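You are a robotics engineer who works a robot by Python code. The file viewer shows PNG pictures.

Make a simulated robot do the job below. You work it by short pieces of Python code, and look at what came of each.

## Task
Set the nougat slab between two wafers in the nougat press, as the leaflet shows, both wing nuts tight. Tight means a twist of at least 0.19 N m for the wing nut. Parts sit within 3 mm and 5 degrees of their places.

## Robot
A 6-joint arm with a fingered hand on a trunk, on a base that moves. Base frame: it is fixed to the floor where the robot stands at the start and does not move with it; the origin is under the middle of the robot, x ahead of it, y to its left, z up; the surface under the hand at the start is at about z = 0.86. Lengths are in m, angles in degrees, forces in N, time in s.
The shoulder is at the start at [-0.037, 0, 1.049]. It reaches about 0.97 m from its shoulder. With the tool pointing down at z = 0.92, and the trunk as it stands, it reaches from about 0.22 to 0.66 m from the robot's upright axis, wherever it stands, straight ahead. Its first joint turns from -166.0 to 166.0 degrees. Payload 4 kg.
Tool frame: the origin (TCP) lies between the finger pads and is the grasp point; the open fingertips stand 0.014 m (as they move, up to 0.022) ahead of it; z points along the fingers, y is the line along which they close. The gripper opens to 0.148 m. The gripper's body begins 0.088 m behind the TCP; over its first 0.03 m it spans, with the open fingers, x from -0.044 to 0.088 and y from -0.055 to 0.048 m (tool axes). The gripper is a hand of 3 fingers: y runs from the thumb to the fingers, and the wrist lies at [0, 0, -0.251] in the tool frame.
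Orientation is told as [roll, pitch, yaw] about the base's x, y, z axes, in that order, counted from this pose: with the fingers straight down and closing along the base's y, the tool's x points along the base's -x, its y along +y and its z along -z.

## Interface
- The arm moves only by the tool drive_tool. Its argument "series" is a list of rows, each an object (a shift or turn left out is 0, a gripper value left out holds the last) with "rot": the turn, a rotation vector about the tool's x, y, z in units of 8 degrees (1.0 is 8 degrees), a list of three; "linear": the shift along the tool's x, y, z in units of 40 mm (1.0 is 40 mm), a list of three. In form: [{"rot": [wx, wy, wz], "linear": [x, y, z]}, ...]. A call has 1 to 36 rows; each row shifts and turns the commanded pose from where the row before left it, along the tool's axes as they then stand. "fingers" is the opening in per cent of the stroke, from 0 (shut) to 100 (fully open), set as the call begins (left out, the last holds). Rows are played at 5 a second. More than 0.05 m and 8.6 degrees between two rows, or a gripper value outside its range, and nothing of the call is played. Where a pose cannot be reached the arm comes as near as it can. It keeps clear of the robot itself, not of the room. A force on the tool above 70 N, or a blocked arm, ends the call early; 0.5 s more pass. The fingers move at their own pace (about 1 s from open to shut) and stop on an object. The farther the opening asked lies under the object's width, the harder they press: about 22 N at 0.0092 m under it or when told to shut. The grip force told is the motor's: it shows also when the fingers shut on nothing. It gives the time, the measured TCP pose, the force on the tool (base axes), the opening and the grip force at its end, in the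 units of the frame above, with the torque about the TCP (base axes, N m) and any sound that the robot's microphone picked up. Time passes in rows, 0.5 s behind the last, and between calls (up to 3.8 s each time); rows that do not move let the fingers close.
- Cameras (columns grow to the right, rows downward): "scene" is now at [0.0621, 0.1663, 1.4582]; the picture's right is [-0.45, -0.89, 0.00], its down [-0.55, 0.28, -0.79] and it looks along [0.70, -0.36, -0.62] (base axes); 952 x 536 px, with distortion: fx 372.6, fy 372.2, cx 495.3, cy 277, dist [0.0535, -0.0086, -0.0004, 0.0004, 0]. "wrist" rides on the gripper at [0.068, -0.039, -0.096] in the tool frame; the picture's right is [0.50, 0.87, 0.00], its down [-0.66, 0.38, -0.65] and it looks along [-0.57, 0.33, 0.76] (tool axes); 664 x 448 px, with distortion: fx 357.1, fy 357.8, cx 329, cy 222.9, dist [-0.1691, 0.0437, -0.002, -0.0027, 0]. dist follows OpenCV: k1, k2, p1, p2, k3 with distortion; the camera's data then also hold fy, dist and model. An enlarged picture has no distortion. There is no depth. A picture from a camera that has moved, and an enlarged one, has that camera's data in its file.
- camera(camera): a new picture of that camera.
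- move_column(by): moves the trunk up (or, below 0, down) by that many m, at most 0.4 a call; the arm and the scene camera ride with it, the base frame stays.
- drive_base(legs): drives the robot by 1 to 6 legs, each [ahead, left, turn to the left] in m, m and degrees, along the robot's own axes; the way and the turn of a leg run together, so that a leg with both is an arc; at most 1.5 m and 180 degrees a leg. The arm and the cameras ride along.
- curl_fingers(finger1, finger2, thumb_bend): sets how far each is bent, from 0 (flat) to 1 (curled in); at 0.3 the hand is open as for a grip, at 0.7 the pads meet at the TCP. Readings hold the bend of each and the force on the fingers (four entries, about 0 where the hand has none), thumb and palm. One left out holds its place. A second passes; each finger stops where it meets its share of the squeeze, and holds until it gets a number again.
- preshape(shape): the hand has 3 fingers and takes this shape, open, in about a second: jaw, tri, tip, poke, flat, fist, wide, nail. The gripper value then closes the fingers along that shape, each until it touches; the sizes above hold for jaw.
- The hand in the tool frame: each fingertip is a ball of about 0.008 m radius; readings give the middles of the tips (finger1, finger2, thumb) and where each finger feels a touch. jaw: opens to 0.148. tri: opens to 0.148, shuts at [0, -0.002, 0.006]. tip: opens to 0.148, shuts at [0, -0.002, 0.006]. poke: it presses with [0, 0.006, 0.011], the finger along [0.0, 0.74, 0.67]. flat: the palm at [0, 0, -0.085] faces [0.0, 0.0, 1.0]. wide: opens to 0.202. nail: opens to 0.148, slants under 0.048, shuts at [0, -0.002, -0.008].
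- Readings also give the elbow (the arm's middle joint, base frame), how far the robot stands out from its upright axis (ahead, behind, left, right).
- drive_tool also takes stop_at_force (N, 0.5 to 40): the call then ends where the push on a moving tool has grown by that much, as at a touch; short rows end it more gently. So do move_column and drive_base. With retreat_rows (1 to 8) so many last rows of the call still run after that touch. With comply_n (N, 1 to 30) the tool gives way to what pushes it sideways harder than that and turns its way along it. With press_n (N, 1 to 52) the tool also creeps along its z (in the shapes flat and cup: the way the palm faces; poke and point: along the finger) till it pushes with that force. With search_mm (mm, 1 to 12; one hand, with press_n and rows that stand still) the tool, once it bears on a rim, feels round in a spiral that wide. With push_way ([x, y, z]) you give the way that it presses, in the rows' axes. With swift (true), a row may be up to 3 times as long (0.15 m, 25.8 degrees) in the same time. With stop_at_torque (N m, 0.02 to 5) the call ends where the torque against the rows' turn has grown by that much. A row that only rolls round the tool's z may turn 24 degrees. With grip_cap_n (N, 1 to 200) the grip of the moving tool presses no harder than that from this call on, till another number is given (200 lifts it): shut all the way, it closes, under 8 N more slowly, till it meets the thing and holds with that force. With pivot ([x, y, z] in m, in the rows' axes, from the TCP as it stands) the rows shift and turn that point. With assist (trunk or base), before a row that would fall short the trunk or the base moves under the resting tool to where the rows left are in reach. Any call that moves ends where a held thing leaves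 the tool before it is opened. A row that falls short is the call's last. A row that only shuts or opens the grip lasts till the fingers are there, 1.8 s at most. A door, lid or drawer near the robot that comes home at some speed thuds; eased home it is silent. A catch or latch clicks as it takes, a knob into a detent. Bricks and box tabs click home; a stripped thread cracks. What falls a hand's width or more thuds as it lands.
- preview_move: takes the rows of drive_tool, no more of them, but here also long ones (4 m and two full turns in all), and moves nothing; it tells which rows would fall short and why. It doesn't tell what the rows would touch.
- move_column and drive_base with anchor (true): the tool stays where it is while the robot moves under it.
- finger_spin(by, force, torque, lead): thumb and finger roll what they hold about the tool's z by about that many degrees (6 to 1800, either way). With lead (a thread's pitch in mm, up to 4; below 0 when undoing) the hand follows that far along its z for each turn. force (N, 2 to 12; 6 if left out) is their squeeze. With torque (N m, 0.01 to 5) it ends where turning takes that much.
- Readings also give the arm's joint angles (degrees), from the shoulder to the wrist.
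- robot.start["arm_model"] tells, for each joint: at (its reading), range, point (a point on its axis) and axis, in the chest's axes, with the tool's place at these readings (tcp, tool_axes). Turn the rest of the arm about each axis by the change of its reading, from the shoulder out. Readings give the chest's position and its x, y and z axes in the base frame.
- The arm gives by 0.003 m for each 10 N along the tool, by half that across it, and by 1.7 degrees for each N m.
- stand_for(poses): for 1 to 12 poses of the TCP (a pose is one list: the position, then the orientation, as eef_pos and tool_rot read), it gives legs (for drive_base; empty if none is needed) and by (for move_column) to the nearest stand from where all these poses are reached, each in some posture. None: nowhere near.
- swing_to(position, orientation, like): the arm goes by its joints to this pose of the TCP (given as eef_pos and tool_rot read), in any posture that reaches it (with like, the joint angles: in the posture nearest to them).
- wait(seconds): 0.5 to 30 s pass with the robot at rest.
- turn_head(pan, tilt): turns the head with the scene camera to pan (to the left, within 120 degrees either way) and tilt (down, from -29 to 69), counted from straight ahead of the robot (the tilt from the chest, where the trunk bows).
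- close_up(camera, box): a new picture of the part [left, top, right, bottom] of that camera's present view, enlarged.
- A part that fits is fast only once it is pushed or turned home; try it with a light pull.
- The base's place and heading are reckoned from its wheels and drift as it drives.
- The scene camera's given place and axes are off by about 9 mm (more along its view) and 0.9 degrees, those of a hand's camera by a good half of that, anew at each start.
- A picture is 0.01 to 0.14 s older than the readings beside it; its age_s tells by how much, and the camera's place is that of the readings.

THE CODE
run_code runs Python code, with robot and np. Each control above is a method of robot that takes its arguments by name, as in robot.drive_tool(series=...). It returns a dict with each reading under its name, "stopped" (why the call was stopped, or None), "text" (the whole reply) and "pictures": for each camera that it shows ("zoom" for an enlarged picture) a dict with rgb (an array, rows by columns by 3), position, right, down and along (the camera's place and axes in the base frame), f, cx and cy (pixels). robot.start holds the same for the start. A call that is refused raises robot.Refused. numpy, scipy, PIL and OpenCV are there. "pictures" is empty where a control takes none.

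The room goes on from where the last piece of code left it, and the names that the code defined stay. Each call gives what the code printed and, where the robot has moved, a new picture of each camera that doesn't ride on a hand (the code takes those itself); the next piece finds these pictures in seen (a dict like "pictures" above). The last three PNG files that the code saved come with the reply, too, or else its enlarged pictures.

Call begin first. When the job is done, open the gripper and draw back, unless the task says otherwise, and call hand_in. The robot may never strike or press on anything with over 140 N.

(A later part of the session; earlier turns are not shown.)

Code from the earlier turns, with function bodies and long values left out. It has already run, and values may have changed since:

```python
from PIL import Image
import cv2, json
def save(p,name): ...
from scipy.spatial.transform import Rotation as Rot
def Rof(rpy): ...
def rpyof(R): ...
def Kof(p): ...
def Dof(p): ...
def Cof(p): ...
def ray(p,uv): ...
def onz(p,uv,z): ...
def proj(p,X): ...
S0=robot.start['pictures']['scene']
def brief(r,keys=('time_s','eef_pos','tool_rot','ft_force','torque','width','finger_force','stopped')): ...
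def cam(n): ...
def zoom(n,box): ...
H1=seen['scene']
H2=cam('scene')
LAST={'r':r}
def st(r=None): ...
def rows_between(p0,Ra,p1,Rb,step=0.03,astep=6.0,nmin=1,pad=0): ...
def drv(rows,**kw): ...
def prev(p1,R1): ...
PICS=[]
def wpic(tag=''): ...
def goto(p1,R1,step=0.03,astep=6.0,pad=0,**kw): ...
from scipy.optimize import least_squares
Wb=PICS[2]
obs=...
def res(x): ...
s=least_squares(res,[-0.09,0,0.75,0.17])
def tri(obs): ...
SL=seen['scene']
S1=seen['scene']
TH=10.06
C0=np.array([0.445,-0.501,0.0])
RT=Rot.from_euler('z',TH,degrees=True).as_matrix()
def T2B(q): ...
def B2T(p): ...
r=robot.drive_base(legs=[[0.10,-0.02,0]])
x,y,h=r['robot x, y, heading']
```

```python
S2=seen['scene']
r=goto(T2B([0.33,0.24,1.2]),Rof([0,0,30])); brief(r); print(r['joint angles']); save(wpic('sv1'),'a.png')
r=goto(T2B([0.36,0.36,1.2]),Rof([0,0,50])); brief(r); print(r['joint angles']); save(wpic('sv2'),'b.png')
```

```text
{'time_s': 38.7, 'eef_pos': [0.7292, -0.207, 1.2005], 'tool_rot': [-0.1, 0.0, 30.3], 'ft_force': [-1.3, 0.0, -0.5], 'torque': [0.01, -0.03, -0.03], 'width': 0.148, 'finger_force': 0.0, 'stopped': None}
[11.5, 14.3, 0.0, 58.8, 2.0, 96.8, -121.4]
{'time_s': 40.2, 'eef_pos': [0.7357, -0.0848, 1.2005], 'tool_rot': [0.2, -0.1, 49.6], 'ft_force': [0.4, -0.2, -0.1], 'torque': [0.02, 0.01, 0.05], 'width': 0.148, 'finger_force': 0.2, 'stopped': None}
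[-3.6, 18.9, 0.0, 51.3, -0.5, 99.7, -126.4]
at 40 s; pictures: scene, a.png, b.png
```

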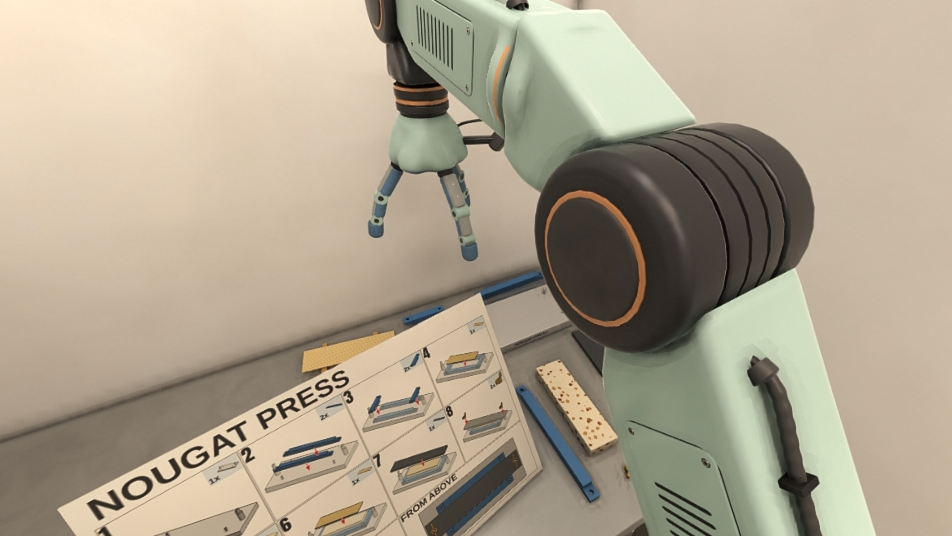

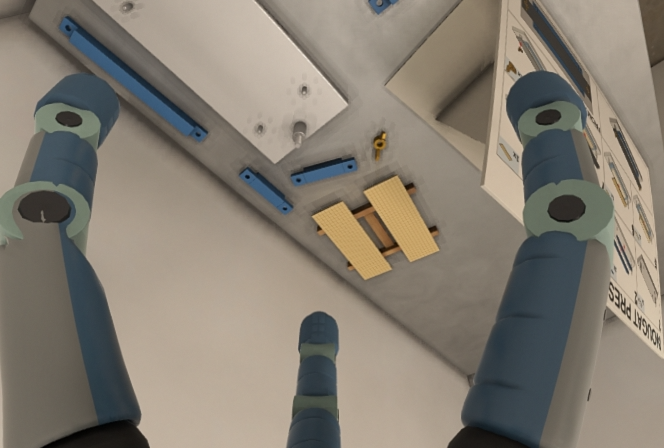

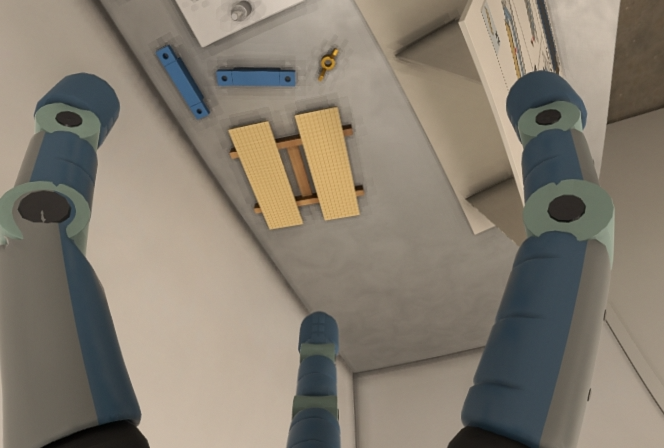

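```python
z=zoom('wrist',[140,20,380,140]); save(z,'a.png'); Za=z
z=zoom('wrist',[200,90,400,240]); save(z,'b.png'); Zb=z
A,B=PICS[-2],PICS[-1]
for n,a,b in [('sr1a',(247,176),(166,56)),('sr1b',(285,208),(200,110)),('sr2a',(298,179),(223,77)),('sr2b',(349,165),(288,78)),('nut2',(380,144),(328,63)),
 ('w1a',(311,215),(229,128)),('w1b',(344,202),(269,122)),('w1c',(391,268),(303,224)),('w1d',(365,279),(270,229)),('w2a',(363,191),(294,115)),('w2b',(397,176),(339,107)),('w2c',(440,250),(359,214)),('w2d',(415,263),(325,220)),('platecorner',(276,163),(202,47))]:
    X,e=tri([(A,a),(B,b)]); print(n,B2T(X),e)
print(B2T(onz(A,[(68,28),(200,134)],0.868)))
print(B2T(onz(B,[(459,24),(472,233),(364,0),(353,372)],0.86)))
```

```text
sr1a [0.5588 0.3222 0.8529] [[0.9, -0.4], [-1.2, 0.1]]
sr1b [0.554  0.3988 0.859 ] [[0.8, -0.3], [-1.1, 0.1]]
sr2a [0.5036 0.3731 0.8566] [[0.3, -0.1], [-0.4, 0.0]]
sr2b [0.4311 0.4046 0.8534] [[1.3, -0.3], [-1.5, -0.1]]
nut2 [0.3776 0.4051 0.8531] [[0.8, -0.1], [-1.0, -0.1]]
w1a [0.5318 0.4359 0.8586] [[1.2, -0.4], [-1.5, 0.0]]
w1b [0.476  0.4478 0.8602] [[0.5, -0.1], [-0.7, -0.0]]
w1c [0.5117 0.6404 0.8418] [[1.1, -0.1], [-1.3, -0.2]]
w1d [0.5643 0.6258 0.8494] [[0.6, -0.1], [-0.7, -0.0]]
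w2a [0.4421 0.4515 0.8575] [[0.6, -0.1], [-0.8, -0.1]]
w2b [0.384  0.4576 0.8655] [[1.8, -0.2], [-2.1, -0.4]]
w2c [0.4119 0.6395 0.8592] [[0.2, -0.0], [-0.2, -0.0]]
w2d [0.4591 0.6203 0.8758] [[-1.5, 0.3], [1.7, 0.1]]
platecorner [0.5061 0.3305 0.8628] [[0.1, -0.0], [-0.1, 0.0]]
[[0.5594 0.0325 0.868 ]
 [0.5493 0.23   0.868 ]]
[[0.2169 0.4098 0.86  ]
 [0.241  0.7476 0.86  ]
 [0.3139 0.3514 0.86  ]
 [0.5848 1.1544 0.86  ]]
at 40 s; pictures: a.png, b.png
```

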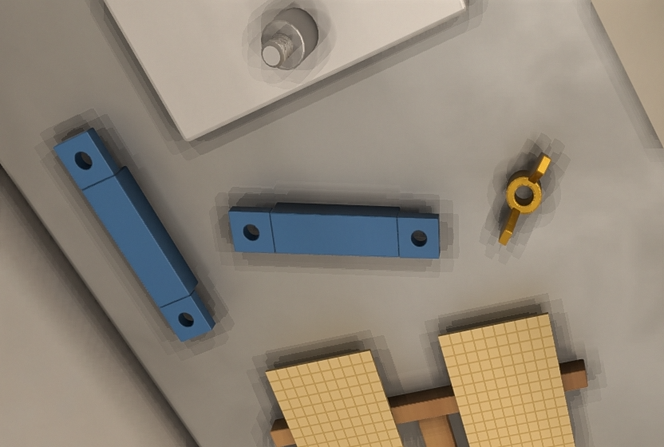

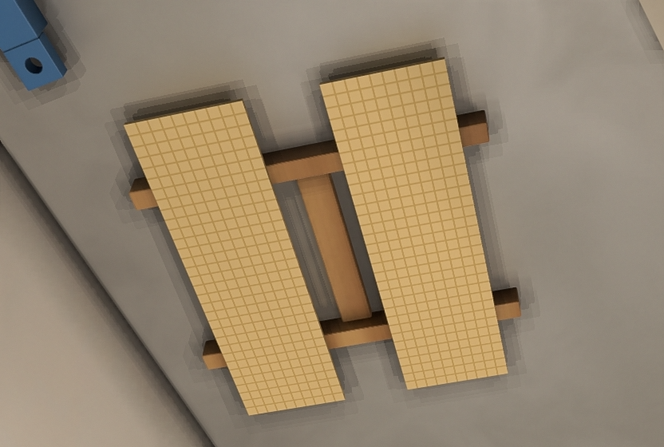

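```python
r=goto(T2B([0.25,0.18,1.2]),Rof([0,0,-20])); brief(r)
r=robot.move_column(by=0.11,anchor=True); LAST['r']=r; print(r['text'])
AM=robot.start['arm_model']
JI=[0,1,3,4,5,6]
def fk_chest(q):
    R=np.eye(3);t=np.zeros(3);pts=[]
    for i in range(7):
        a=np.array(AM['axis'][i]);p=np.array(AM['point'][i]);pts.append(R@p+t)
        if i==2: continue
        Ri=Rot.from_rotvec(a/np.linalg.norm(a)*np.radians(q[i]-AM['at'][i])).as_matrix()
        t=t+R@(p-Ri@p);R=R@Ri
    return R@np.array(AM['tcp'])+t,R@np.array(AM['tool_axes']).T,np.array(pts)
def chest(r=None):
    r=r or LAST['r']; return np.array(r['chest position']),np.array(r['chest axes']).T
def fk(q,ch=None):
    c,Rc=ch or chest(); p,R,pts=fk_chest(q); return c+Rc@p,Rc@R,c+pts@Rc.T
p,R,pts=fk(r['joint angles']); print(p,rpyof(R),pts)
def ik(p,R,ch=None,q0=None):
    q0=np.array(q0 if q0 is not None else LAST['r']['joint angles'],float)
    lo=np.array([AM['range'][i][0] for i in JI]);hi=np.array([AM['range'][i][1] for i in JI])
    def full(x): q=np.zeros(7);q[JI]=x;return q
    def f(x):
        a,b,_=fk(full(x),ch); return np.r_[(a-p)*1000,np.degrees(Rot.from_matrix(b@R.T).as_rotvec())*3]
    s=least_squares(f,np.clip(q0[JI],lo+.1,hi-.1),bounds=(lo,hi))
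    return full(s.x),np.linalg.norm(s.fun)
```

```text
{'time_s': 43.1, 'eef_pos': [0.6611, -0.2785, 1.2004], 'tool_rot': [0.1, 0.0, -19.8], 'ft_force': [0.7, 0.1, 1.1], 'torque': [-0.01, 0.02, 0.04], 'width': 0.148, 'finger_force': 0.0, 'stopped': None}
time_s: 45.4
eef_pos: [0.6586, -0.2785, 1.2001]
tool_rot: [-0.2, -0.2, -19.8]
ft_force: [-0.1, 0.0, -0.3]
torque: [0.01, -0.02, 0.01]
width: 0.148
finger_force: 0.2
shape: jaw
bend: [0.3, 0.3, 0.3]
finger forces: [0.0, 0.0, 0.0, 0.0, 0.0, 0.0]
fingertips: [[0.0709, 0.0414, 0.0059], [-0.0708, 0.0412, 0.0058], [-0.0002, -0.0823, 0.0064]]
joint angles: [20.8, 5.1, 0.0, 98.6, 1.6, 71.7, -81.6]
elbow: [0.3306, -0.2111, 1.5233]
trunk travel left (down, up): [-0.309, 0.008]
robot x, y, heading: [0.2373, -0.2018, 9.8]
stands out: [0.494, 0.26, 0.363, 0.26]
chest position: [0.1953, -0.2081, 1.1623]
chest axes: [[0.9815, 0.171, -0.0859], [-0.1717, 0.9852, 0.0], [0.0846, 0.0148, 0.9963]]
head pan, tilt: [-27.1, 37.9]
[ 0.6591 -0.2782  1.1991] [ -0.2276  -0.0413 -19.7409] [[ 0.2106 -0.2054  0.9928]
 [ 0.2247 -0.203   1.1597]
 [ 0.2439 -0.2032  1.2703]
 [ 0.3256 -0.211   1.5222]
 [ 0.4405 -0.233   1.5236]
 [ 0.6592 -0.2771  1.4498]
 [ 0.6591 -0.2775  1.3798]]
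at 45 s; pictures: scene
```

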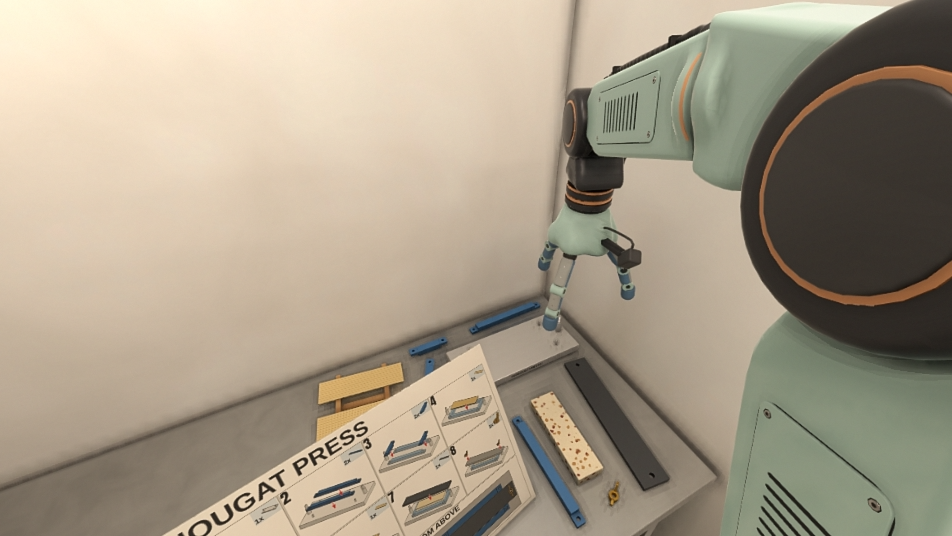

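```python
import time,pickle
def RTof(yaw,tiltu=0,tiltv=0):
    # yaw about z in the table frame; tiltu>0: fingers point toward +u ; tiltv>0: fingers point toward +v
    return RT@Rot.from_rotvec(np.radians([tiltv,-tiltu,0])).as_matrix()@Rof([0,0,yaw])
VIEWS=[]
def view(tag,n=3,boxes=None):
    p=wpic(tag); tiles=[]
    if boxes is None:
        w,h=664/n,448/n
        boxes=[[max(0,i*w-8),max(0,j*h-6),min(664,(i+1)*w+8),min(448,(j+1)*h+6)] for i in range(n) for j in range(n)] if n>1 else []
    for b in boxes: tiles.append(zoom('wrist',b))
    p['tiles']=tiles; VIEWS.append(p); return p
def gotoT(q,R,**kw): return goto(T2B(q),R,**kw)
t=time.time(); v=view('c0'); print(time.time()-t)
plan=[([0.16,0.16,1.10],RTof(-30)),([0.30,0.16,1.08],RTof(-30)),([0.30,0.17,1.16],RTof(-30,-20,0)),([0.22,0.20,1.2],RTof(-90)),([0.30,0.20,1.2],RTof(-150)),([0.36,0.17,1.2],RTof(-210)),([0.36,0.15,1.2],RTof(-260))]
for q,R in plan:
    qq,e=ik(T2B(q),R); print(q,np.round(qq,0),round(e,2))
```

```text
5.51326060295105
[0.16, 0.16, 1.1] [ 29.   0.   0. 122.   3.  53. -91.] 0.0
[0.3, 0.16, 1.08] [ 21.  19.   0.  99.   2.  57. -82.] 0.0
[0.3, 0.17, 1.16] [ 17.  27.   0.  74.  -4.  93. -77.] 0.0
[0.22, 0.2, 1.2] [ 20.  -0.   0. 105.   2.  71. -21.] 0.0
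[0.3, 0.2, 1.2] [17. 11.  0. 90.  1. 74. 43.] 0.0
[0.36, 0.17, 1.2] [  12.    1.    0.  126.  -79.   10. -172.] 149.62
[0.36, 0.15, 1.2] [   9.   16.    0.   87.  -20.   66. -172.] 87.69
at 45 s; pictures: 064_zoom.png, 065_zoom.png, 066_zoom.png
```

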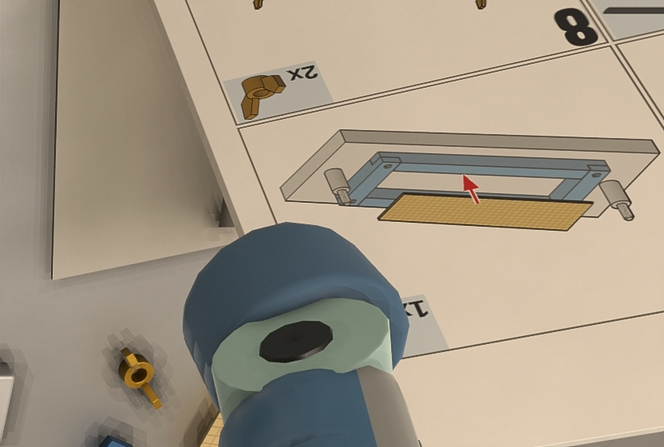

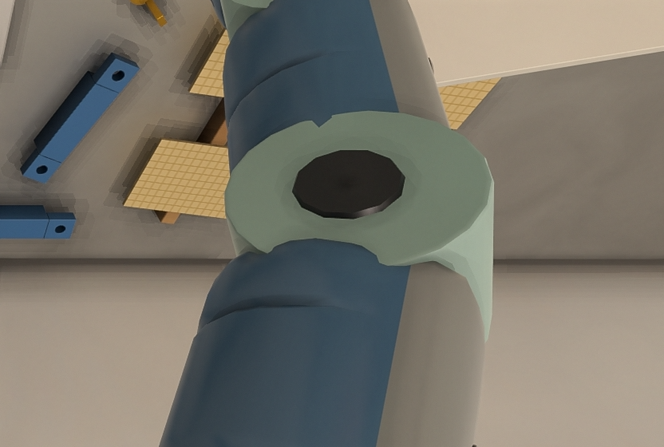

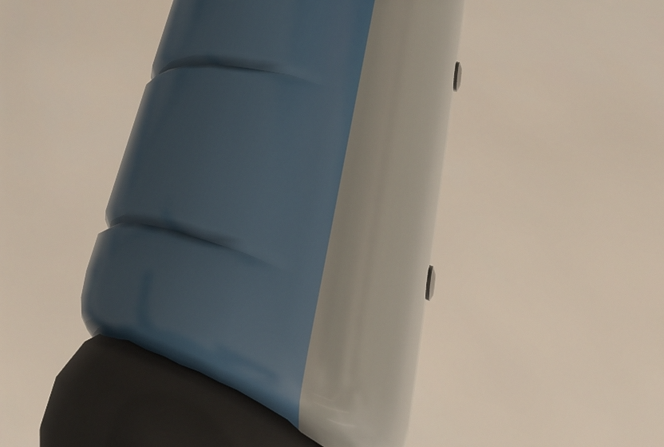

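```python
def sheet(ps,name,cols=2,scale=1.0):
    ims=[np.asarray(p['rgb'] if isinstance(p,dict) else p) for p in ps]
    h=max(i.shape[0] for i in ims);w=max(i.shape[1] for i in ims);rows=-(-len(ims)//cols)
    o=np.zeros((rows*h,cols*w,3),np.uint8)
    for k,i in enumerate(ims): o[k//cols*h:k//cols*h+i.shape[0],k%cols*w:k%cols*w+i.shape[1]]=i
    if scale!=1: o=cv2.resize(o,None,fx=scale,fy=scale,interpolation=cv2.INTER_AREA)
    Image.fromarray(o).save(name)
gotoT([0.2,0.16,1.2],RTof(-30))
for k,(q,R) in enumerate(plan[:4]):
    r=gotoT(q,R,pad=2); print(B2T(r['eef_pos']),r['tool_rot'],r['stopped']); view('c%d'%(k+1))
sheet(VIEWS[-4:],'a.png')
```

```text
[0.1598 0.1603 1.1004] [0.2, -0.3, -20.3] None
[0.3002 0.1599 1.0807] [0.1, 0.1, -20.0] None
[0.3004 0.1694 1.1577] [-10.8, 17.2, -21.3] None
[0.2209 0.2004 1.2013] [0.0, 0.5, -80.0] None
at 54 s; pictures: scene, a.png
```

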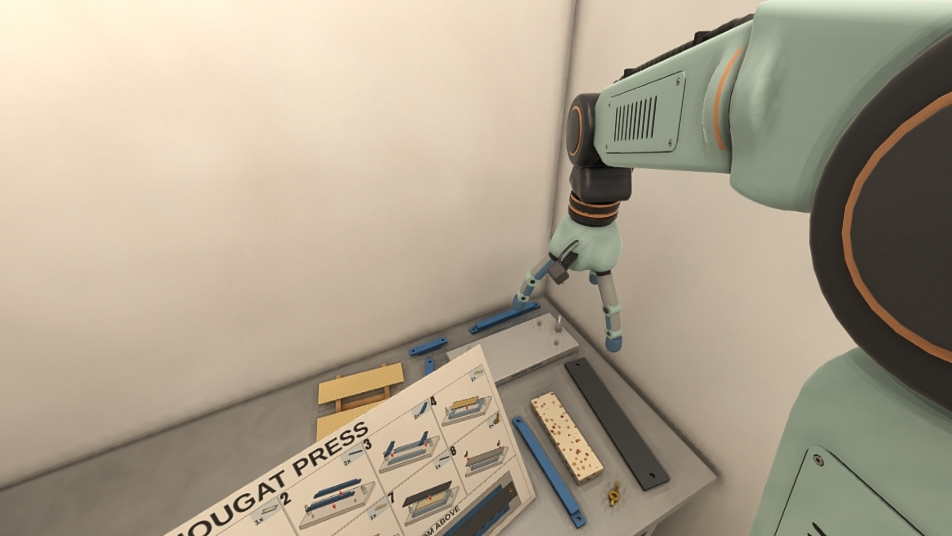

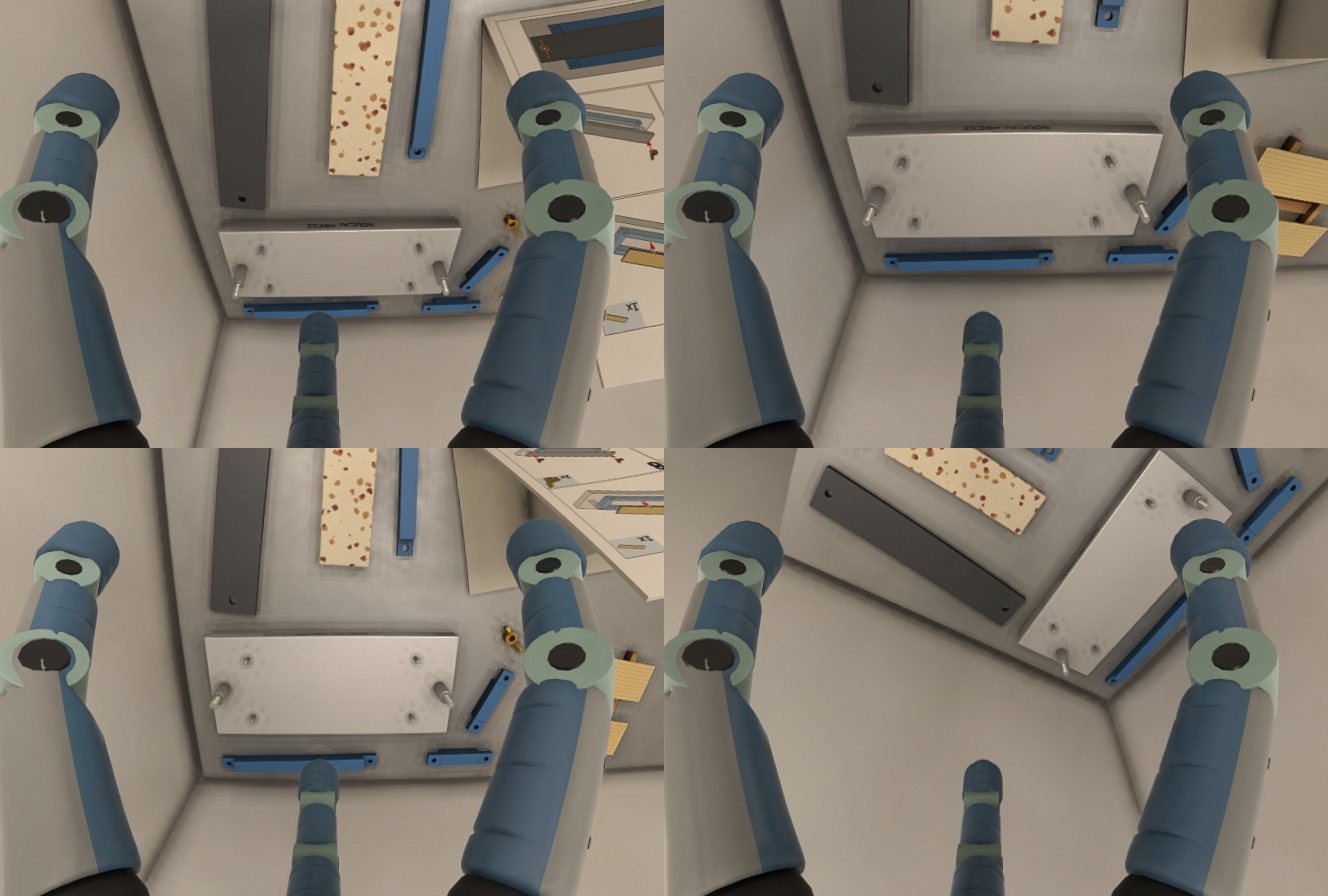

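```python
for k,(q,R) in enumerate([([0.32,0.26,1.21],RTof(-150)),([0.38,0.19,1.2],RTof(-210)),([0.36,0.14,1.2],RTof(-270))]):
    r=gotoT(q,R,pad=2); print(B2T(r['eef_pos']),r['tool_rot'],r['stopped'],r['joint angles']); view('c%d'%(k+5))
gotoT([0.33,0.17,1.2],RTof(-130),astep=8)
r=gotoT([0.30,0.15,1.2],RTof(30),pad=2,astep=8); print(B2T(r['eef_pos']),r['tool_rot'],r['stopped'],r['joint angles']); view('c8')
sheet(VIEWS[-4:],'a.png')
```

```text
[0.3192 0.2612 1.2105] [0.2, -0.3, -139.9] None [8.3, 11.7, 0.0, 87.6, 0.4, 75.8, 51.4]
[0.3796 0.1881 1.1983] [-0.5, 0.4, 159.8] None [15.3, 23.7, 0.0, 71.4, 1.6, 79.6, 104.5]
[0.3609 0.1415 1.2023] [0.4, 0.0, 100.5] None [20.7, 23.7, 0.0, 71.1, 1.5, 80.8, 158.5]
[0.3003 0.1505 1.2016] [0.1, -0.1, 40.1] None [22.3, 13.8, 0.0, 86.4, 2.1, 75.2, -143.0]
at 70 s; pictures: scene, a.png
```

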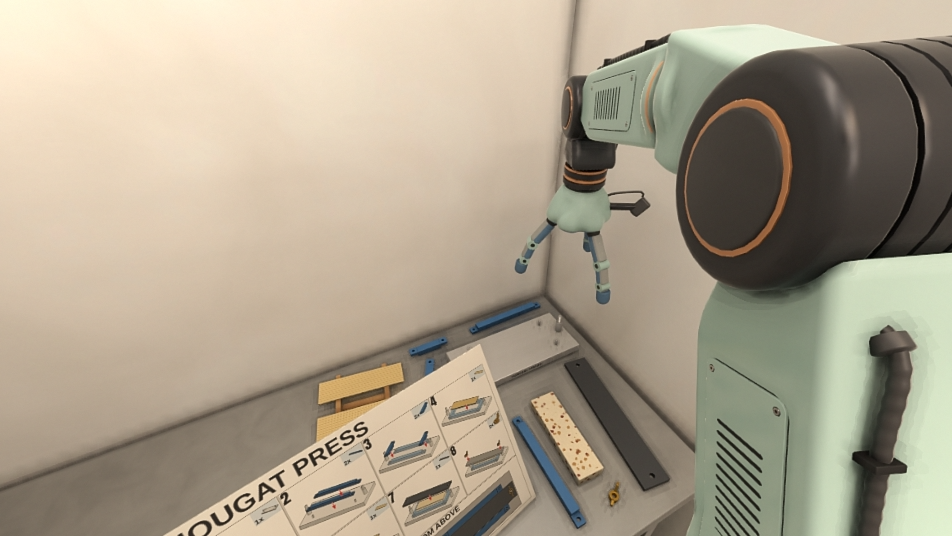

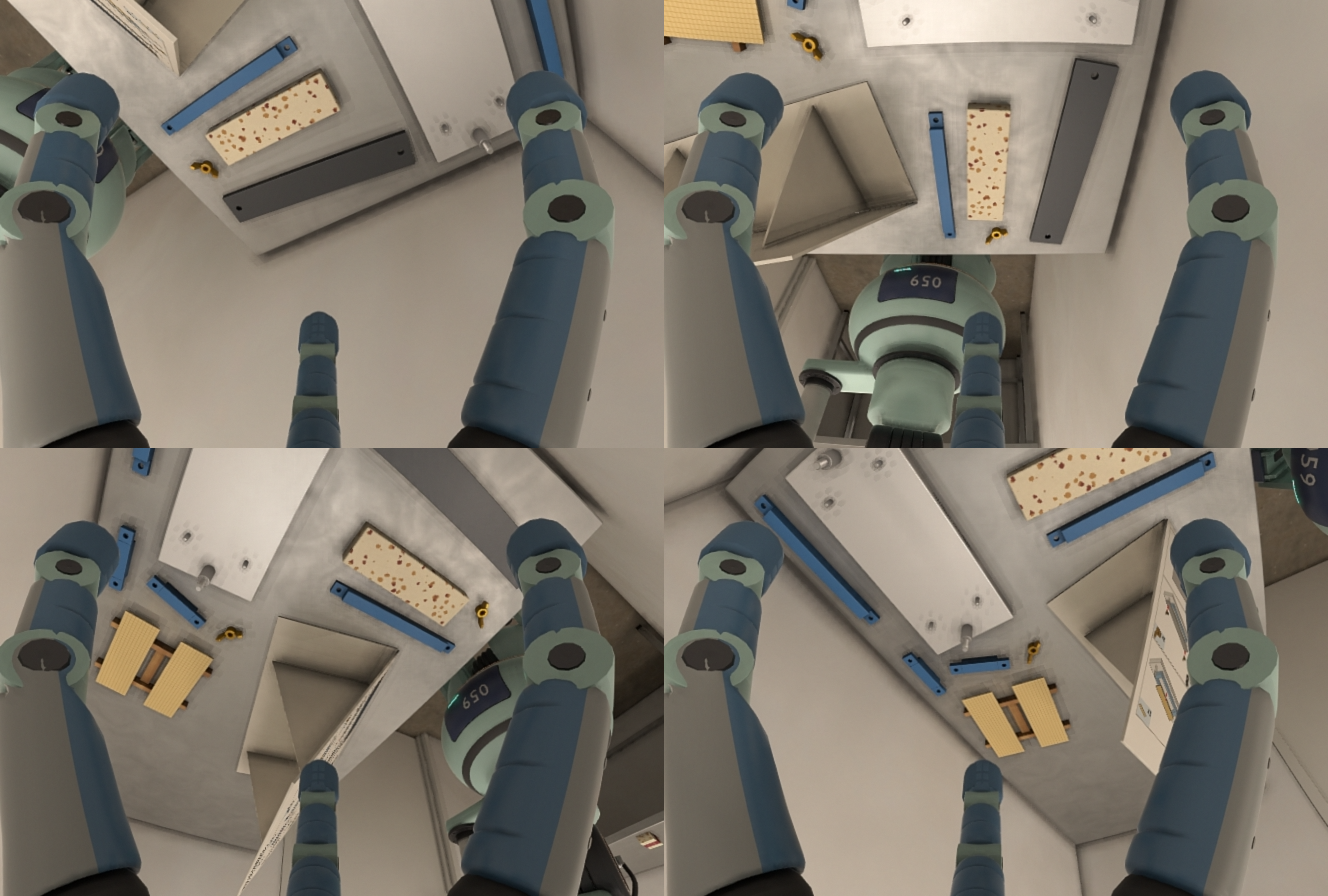

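```python
V={v['tag']:v for v in VIEWS}
HE=np.zeros(6)   # rotvec (rad) and shift (m) in camera axes
def corr(p,he=None):
    he=HE if he is None else he
    C=Cof(p); q=dict(p); C2=C@Rot.from_rotvec(he[:3]).as_matrix()
    q['position']=np.array(p['position'])+C@he[3:6]; q['right'],q['down'],q['along']=C2.T; return q
picks={'c1':dict(lidF=(241,199),r1F=(417,154),r2R=(249,308),r2L=(373,306),s1R=(428,305),s1L=(476,303),s2F=(466,286),s2N=(500,252)),
'c2':dict(lidF=(213,88),r1F=(444,16),r2R=(228,261),r2L=(381,258),s1R=(450,257)),
'c3':dict(lidF=(232,153),r1F=(404,100),r2R=(228,314),r2L=(371,313),s1R=(432,311),s1L=(486,311),s2F=(473,278),s2N=(506,230)),
'c4':dict(lidN=(164,45),lidF=(343,160)),
'c5':dict(r1N=(169,127),r1F=(285,47),lidN=(238,207),lidF=(400,153)),
'c6':dict(lidF=(430,77),lidN=(384,236),r1F=(273,121),r1N=(286,233)),
'c7':dict(r1F=(340,141),r1N=(448,199),s2F=(158,135),s2N=(197,174),s1R=(128,85),s1L=(118,136)),
'c8':dict(r1F=(394,92),r1N=(545,12),r2R=(101,55),r2L=(208,169),s1R=(246,210),s1L=(274,240),s2F=(293,219),s2N=(339,216))}
def BA(picks,fs=1.0):
    names=sorted({n for v in picks.values() for n in v})
    X0=[]
    for n in names: X0.append(np.mean([onz(corr(V[t]),picks[t][n],0.865)[0] for t in picks if n in picks[t]],0))
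    def f(x):
        out=[];X=x[6:].reshape(-1,3)
        for t,o in picks.items():
            ns=list(o); out+=list((proj(corr(V[t],x[:6]),X[[names.index(n) for n in ns]])-np.array([o[n] for n in ns])).ravel())
        return np.r_[out,x[:3]/0.01*0.3,x[3:6]/0.005*0.3]
    s=least_squares(f,np.r_[HE,np.ravel(X0)],loss='soft_l1',f_scale=fs,x_scale=1e-3)
    return s,dict(zip(names,s.x[6:].reshape(-1,3)))
s,LM=BA(picks); HE=s.x[:6]; print(np.degrees(HE[:3]),HE[3:]*1000,np.std(s.fun))
for n in LM: print(n,B2T(LM[n]))
def rect(v,c,half=0.02,res=0.0002,he=None,axes=None,tiles=True):
    # c: centre in table frame; picture: up=+u, right=-v
    hu,hv=(half,half) if np.isscalar(half) else half
    nu,nv=int(round(hu/res)),int(round(hv/res))
    a,b=np.meshgrid(np.arange(-nv,nv+1)*res,np.arange(-nu,nu+1)*res)
    X=T2B(np.array(c)+np.stack([-b,-a,0*a],-1).reshape(-1,3))
    def pr(p):
        cc=(X-p['position'])@Cof(p); zz=np.where(cc[:,2]>1e-3,cc[:,2],np.nan); x=cc[:,0]/zz;y=cc[:,1]/zz
        k1,k2,p1,p2,k3=Dof(p); r2=x*x+y*y; g=1+k1*r2+k2*r2*r2
        xd=x*g+2*p1*x*y+p2*(r2+2*x*x); yd=y*g+p1*(r2+2*y*y)+2*p2*x*y
        K=Kof(p); return np.nan_to_num(K[0,0]*xd+K[0,2],nan=-9).reshape(a.shape).astype(np.float32),np.nan_to_num(K[1,1]*yd+K[1,2],nan=-9).reshape(a.shape).astype(np.float32)
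    out=np.zeros(a.shape+(3,),np.uint8)
    for p in [v]+(v.get('tiles',[]) if tiles else []):
        mx,my=pr(corr(p,he)); h,w=p['rgb'].shape[:2]; m=(mx>=1)&(mx<w-2)&(my>=1)&(my<h-2)
        if m.any(): out[m]=cv2.remap(np.ascontiguousarray(p['rgb']),mx,my,cv2.INTER_CUBIC)[m]
    return out
ims=[]
for n in ['r1F','lidF','s2F','r2R','s1R']:
    for t in ['c0','c1','c2','c3','c5','c6','c7','c8']:
        ims.append(rect(V[t],B2T(LM[n]),0.015))
sheet(ims,'a.png',cols=8)
```

```text
[-0.4425 -0.0508 -0.4297] [ 7.1462 -6.9276  0.5522] 0.7912308958382408
lidF [0.3267 0.0633 0.8674]
lidN [0.0658 0.0943 0.8634]
r1F [0.2662 0.2572 0.8649]
r1N [0.0673 0.2541 0.8583]
r2L [0.5473 0.2339 0.8594]
r2R [0.5532 0.035  0.8607]
s1L [0.5407 0.401  0.8623]
s1R [0.5424 0.3211 0.8625]
s2F [0.4861 0.3682 0.8683]
s2N [0.4193 0.4029 0.864 ]
at 70 s; pictures: a.png
```

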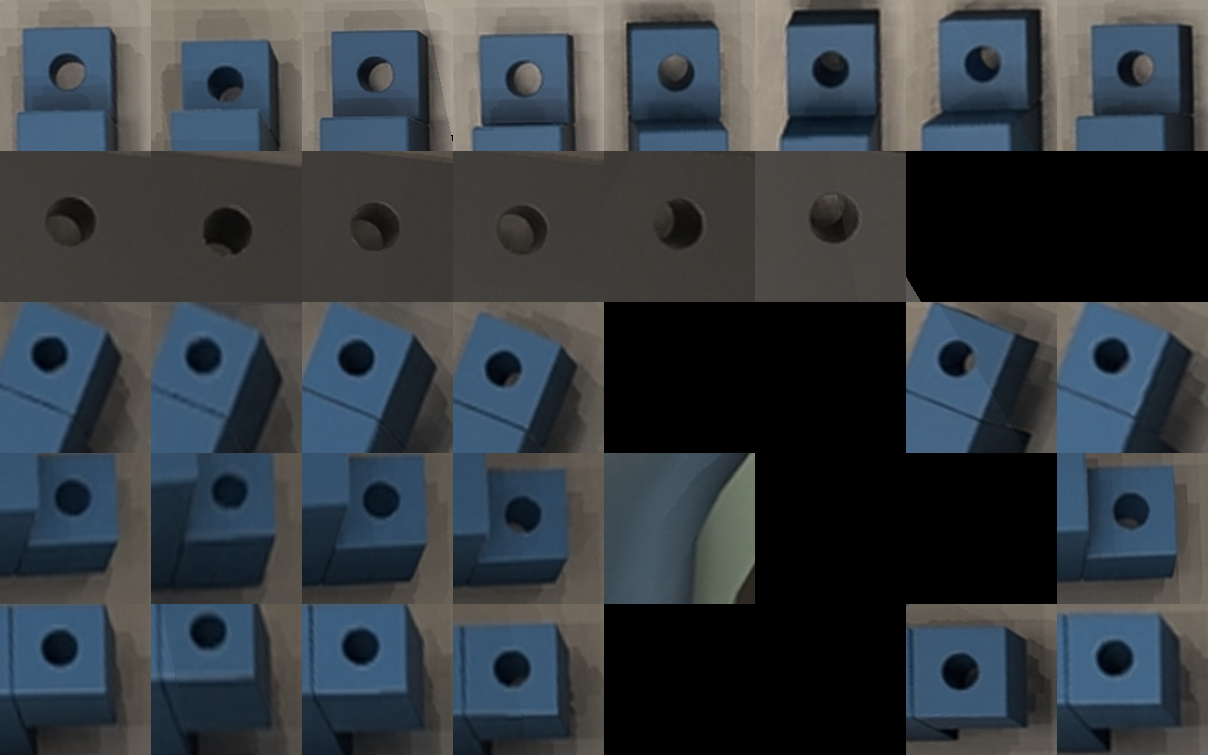

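```python
from scipy.ndimage import map_coordinates,gaussian_filter
from scipy.optimize import minimize
def findcircle(im,rpx,search=None,c0=None):
    f=im.astype(np.float32); h,w=f.shape[:2]
    f=cv2.GaussianBlur(f,(0,0),1.2)
    gx=cv2.Sobel(f,cv2.CV_32F,1,0,ksize=3)/8;gy=cv2.Sobel(f,cv2.CV_32F,0,1,ksize=3)/8
    th=np.linspace(0,2*np.pi,48,endpoint=False);cs,sn=np.cos(th),np.sin(th)
    def score(cx,cy,rr):
        xs=(np.asarray(cx)[...,None]+rr*cs).astype(np.float32);ys=(np.asarray(cy)[...,None]+rr*sn).astype(np.float32)
        xs=np.atleast_2d(xs);ys=np.atleast_2d(ys)
        g=np.sqrt(sum((map_coordinates(gx[...,k],[ys,xs],order=1)*cs+map_coordinates(gy[...,k],[ys,xs],order=1)*sn)**2 for k in range(3)))
        return np.sqrt(g).mean(-1)
    c0=c0 if c0 is not None else ((w-1)/2,(h-1)/2)
    S=int(search or min(h,w)/2-rpx-2)
    xx,yy=np.meshgrid(np.arange(-S,S+1)+c0[0],np.arange(-S,S+1)+c0[1])
    sc=score(xx.ravel(),yy.ravel(),rpx);k=np.argmax(sc)
    o=minimize(lambda x:-score(x[0],x[1],x[2])[0],[xx.ravel()[k],yy.ravel()[k],rpx],method='Nelder-Mead',options=dict(initial_simplex=np.array([xx.ravel()[k],yy.ravel()[k],rpx])+np.r_[np.zeros((1,3)),np.eye(3)],xatol=0.02))
    return o.x,-o.fun
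def hole(v,c,rad,half=0.012,res=0.0002,search=None):
    im=rect(v,c,half,res); (cx,cy,rr),sc=findcircle(im,rad/res,search=search/res if search else None); n=(im.shape[0]-1)/2
    cv2.circle(im,(int(cx*16),int(cy*16)),int(rr*16),(255,0,0),1,cv2.LINE_AA,4)
    return np.array(c)+[-(cy-n)*res,-(cx-n)*res,0],rr*res,sc,im
ims=[];p2={}
for n in LM:
    for t in V:
        rad=0.0049 if n.startswith('lid') else 0.0036
        uv=proj(corr(V[t]),LM[n])[0]; cc=(LM[n]-V[t]['position'])@Cof(V[t])
        if not(8<uv[0]<656 and 8<uv[1]<440 and cc[2]>0 and np.hypot(*cc[:2])/cc[2]<1.5): ims.append(np.zeros((121,121,3),np.uint8)); continue
        X,rr,sc,im=hole(V[t],B2T(LM[n]),rad)
        ok=abs(rr-rad)<0.0004 and sc>(1.3 if n.startswith('lid') else 2.6)
        cv2.putText(im,'%.1f %.1f %s'%(rr*1000,sc,'ok' if ok else ''),(2,12),0,0.4,(255,255,0));ims.append(im)
        if ok: p2.setdefault(t,{})[n]=proj(corr(V[t]),T2B(X))[0]
sheet(ims,'a.png',cols=9)
s,LM2=BA(p2,0.5); print(np.degrees(s.x[:3]),s.x[3:6]*1000,np.std(s.fun))
for n in LM2: print(n,B2T(LM2[n]))
for t in p2: print(t,{n:np.round(proj(corr(V[t],s.x[:6]),LM2[n])[0]-p2[t][n],1).tolist() for n in p2[t]})
```

```text
[-0.1494  0.0971 -0.2125] [ 5.2016 -1.0137 -4.1751] 0.3559570774278178
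lidF [0.3275 0.0621 0.8705]
lidN [0.066  0.0949 0.8703]
r1F [0.2672 0.2584 0.8674]
r1N [0.0702 0.2546 0.8684]
r2L [0.5483 0.2326 0.8667]
r2R [0.5555 0.0349 0.8682]
s1L [0.5421 0.3972 0.874 ]
s1R [0.5426 0.3208 0.8743]
s2F [0.4905 0.3721 0.8742]
s2N [0.4201 0.4011 0.8738]
c0 {'lidF': [-1.0, -0.2], 'r1F': [-1.0, -0.3], 'r2L': [-0.7, -0.1], 'r2R': [-0.7, -0.2], 's1L': [-0.5, -0.1], 's1R': [-0.7, -0.2], 's2F': [-0.7, -0.1], 's2N': [-0.6, -0.2]}
c1 {'lidF': [0.5, 0.2], 'r1F': [0.4, 0.3], 'r2L': [0.1, -0.1], 'r2R': [0.2, -0.0], 's1R': [0.1, -0.0], 's2F': [0.1, -0.1], 's2N': [0.1, -0.1]}
c2 {'lidF': [0.2, 0.1], 'r1F': [-0.3, 0.0], 'r2L': [0.2, -0.3], 'r2R': [0.4, -0.2], 's1L': [0.1, -0.4], 's1R': [0.2, -0.3], 's2F': [0.1, -0.3]}
c3 {'lidF': [-1.2, -0.3], 'r1F': [-0.3, -0.4], 'r2L': [-0.3, 0.3], 'r2R': [-0.7, 0.2], 's1L': [-0.2, 0.1], 's1R': [-0.2, 0.2], 's2F': [-0.2, 0.2], 's2N': [-0.0, 0.2]}
c4 {'lidF': [-0.0, -0.2], 'lidN': [0.0, -0.2], 'r2R': [-0.2, -0.1], 's1L': [0.2, 0.1], 's1R': [0.1, 0.1], 's2F': [0.2, 0.1]}
c5 {'lidF': [0.4, -0.1], 'lidN': [0.3, 0.1], 'r1F': [0.7, -0.7], 'r1N': [0.9, -0.3]}
c6 {'lidF': [-0.3, -0.0], 'lidN': [0.0, 0.1], 'r1F': [-0.3, -0.4], 'r1N': [0.1, -0.5]}
c7 {'r1F': [0.5, 0.5], 'r1N': [0.5, 0.4], 'r2L': [0.0, 0.1], 's1L': [-0.0, -0.0], 's1R': [-0.0, 0.0], 's2F': [-0.0, 0.1], 's2N': [-0.0, -0.0]}
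c8 {'r1F': [0.5, 0.3], 'r1N': [0.4, 0.1], 'r2L': [0.0, 0.6], 'r2R': [-0.0, 0.6], 's1L': [0.2, 0.6], 's1R': [0.1, 0.6], 's2F': [0.2, 0.5], 's2N': [0.2, 0.5]}
at 70 s; pictures: a.png
```

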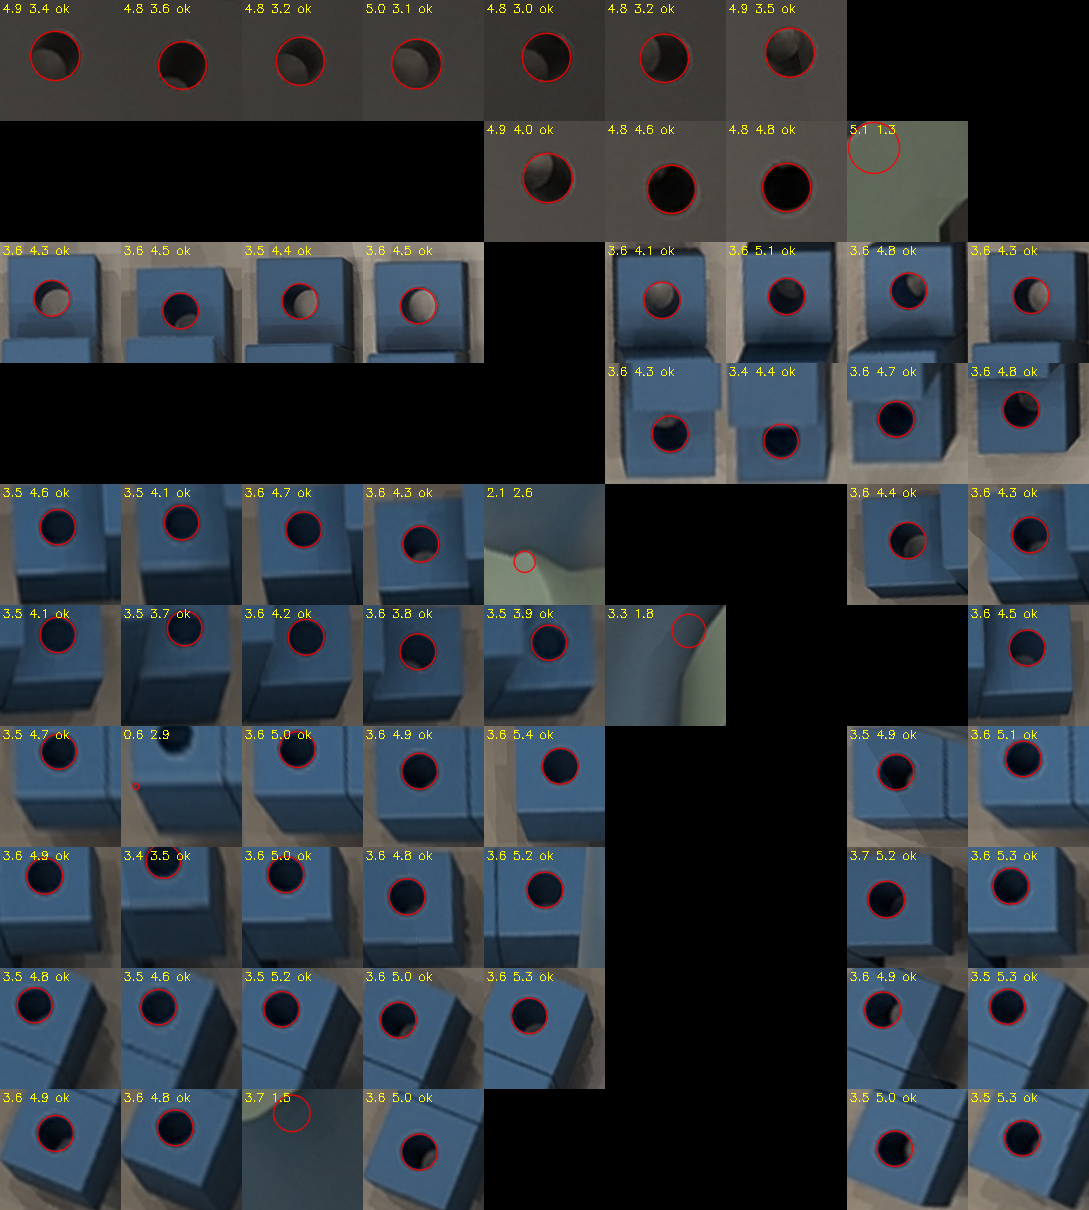

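```python
HE=s.x[:6].copy(); LM=LM2; P2=p2
def grid(v,c,half,res,step=0.02,**kw):
    im=rect(v,c,half,res,**kw).copy(); h,w=im.shape[:2]; nu,nv=(h-1)/2,(w-1)/2
    hu,hv=nu*res,nv*res; ov=im.copy()
    for u in np.arange(np.ceil((c[0]-hu)/step),np.floor((c[0]+hu)/step)+1)*step:
        y=int(round(nu-(u-c[0])/res)); cv2.line(ov,(0,y),(w,y),(0,255,0),1); cv2.putText(im,'%.0f'%(u*1000),(2,y-2),0,0.4,(255,255,0)); cv2.putText(ov,'%.0f'%(u*1000),(2,y-2),0,0.4,(255,255,0))
    for vv in np.arange(np.ceil((c[1]-hv)/step),np.floor((c[1]+hv)/step)+1)*step:
        x=int(round(nv-(vv-c[1])/res)); cv2.line(ov,(x,0),(x,h),(0,255,0),1); cv2.putText(im,'%.0f'%(vv*1000),(x+2,12),0,0.4,(255,255,0)); cv2.putText(ov,'%.0f'%(vv*1000),(x+2,12),0,0.4,(255,255,0))
    return cv2.addWeighted(im,0.75,ov,0.25,0)
Image.fromarray(grid(V['c3'],[0.47,0.2,0.86],(0.14,0.24),0.0004)).save('a.png')
Image.fromarray(grid(V['c2'],[0.47,0.2,0.876],(0.14,0.24),0.0004)).save('b.png')
Image.fromarray(grid(V['c8'],[0.44,0.48,0.874],(0.16,0.2),0.0004)).save('c.png')
```

```text
at 70 s; pictures: a.png, b.png, c.png
```

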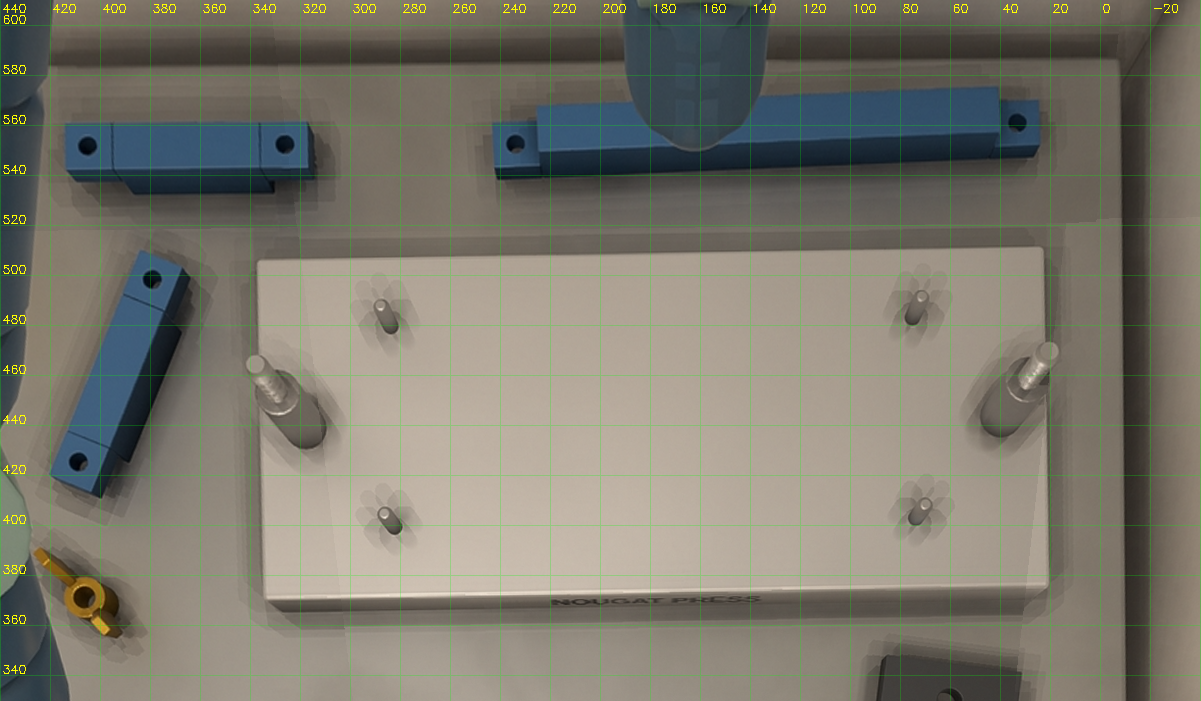

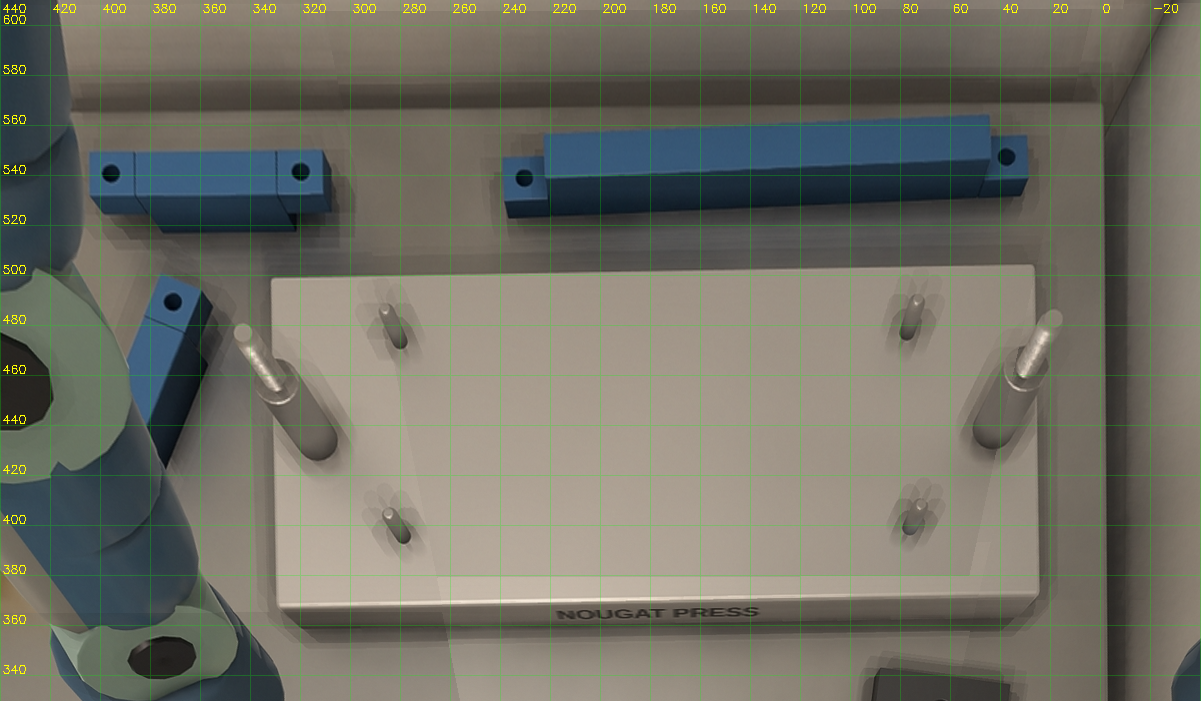

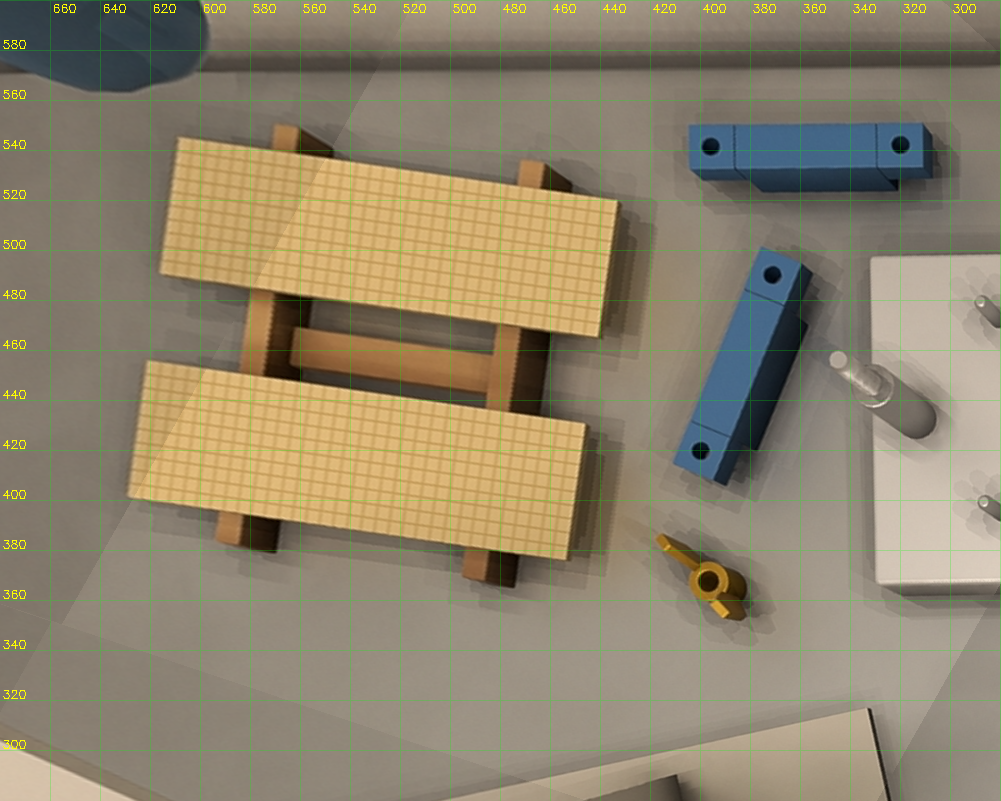

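```python
def sample(p,X):
    g=cv2.GaussianBlur(p['rgb'].astype(np.float32).mean(2),(0,0),0.8); uv=proj(corr(p),X)
    return map_coordinates(g,[uv[:,1],uv[:,0]],order=1,mode='nearest')
us=np.arange(0.57,0.63,0.001);vs=np.arange(-0.05,0.01,0.001);zs=np.linspace(0.88,0.95,8)
G=np.stack(np.meshgrid(us,vs,zs,indexing='ij'),-1)
tot=0
for t in ['c1','c2','c3','c4','c8']:
    a=sample(V[t],T2B(G.reshape(-1,3))).reshape(G.shape[:3]).mean(-1); a=(a-a.min())/(np.median(a)-a.min()); tot=tot+a
    print(t,[ (round(us[i],3),round(vs[np.argmin(a[i])],3)) for i in (10,25,40)])
i,j=np.unravel_index(np.argmin(tot),tot.shape); print('corner',us[i],vs[j])
ims=[]
for c in ([0.4405,0.044,0.925],[0.436,0.311,0.925],[0.478,0.078,0.888],[0.401,0.077,0.888],[0.474,0.279,0.888],[0.397,0.278,0.888]):
    for t in ['c0','c1','c2','c3','c4','c5','c7','c8']:
        im=rect(V[t],c,0.015); cv2.drawMarker(im,(75,75),(255,0,0),0,10); ims.append(im)
sheet(ims,'a.png',cols=8)
```

```text
c1 [(np.float64(0.58), np.float64(-0.015)), (np.float64(0.595), np.float64(-0.02)), (np.float64(0.61), np.float64(-0.026))]
c2 [(np.float64(0.58), np.float64(-0.014)), (np.float64(0.595), np.float64(-0.021)), (np.float64(0.61), np.float64(-0.028))]
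c3 [(np.float64(0.58), np.float64(-0.011)), (np.float64(0.595), np.float64(-0.02)), (np.float64(0.61), np.float64(-0.029))]
c4 [(np.float64(0.58), np.float64(-0.011)), (np.float64(0.595), np.float64(-0.021)), (np.float64(0.61), np.float64(-0.032))]
c8 [(np.float64(0.58), np.float64(-0.016)), (np.float64(0.595), np.float64(-0.021)), (np.float64(0.61), np.float64(-0.025))]
corner 0.591 -0.018999999999999975
at 70 s; pictures: a.png
```

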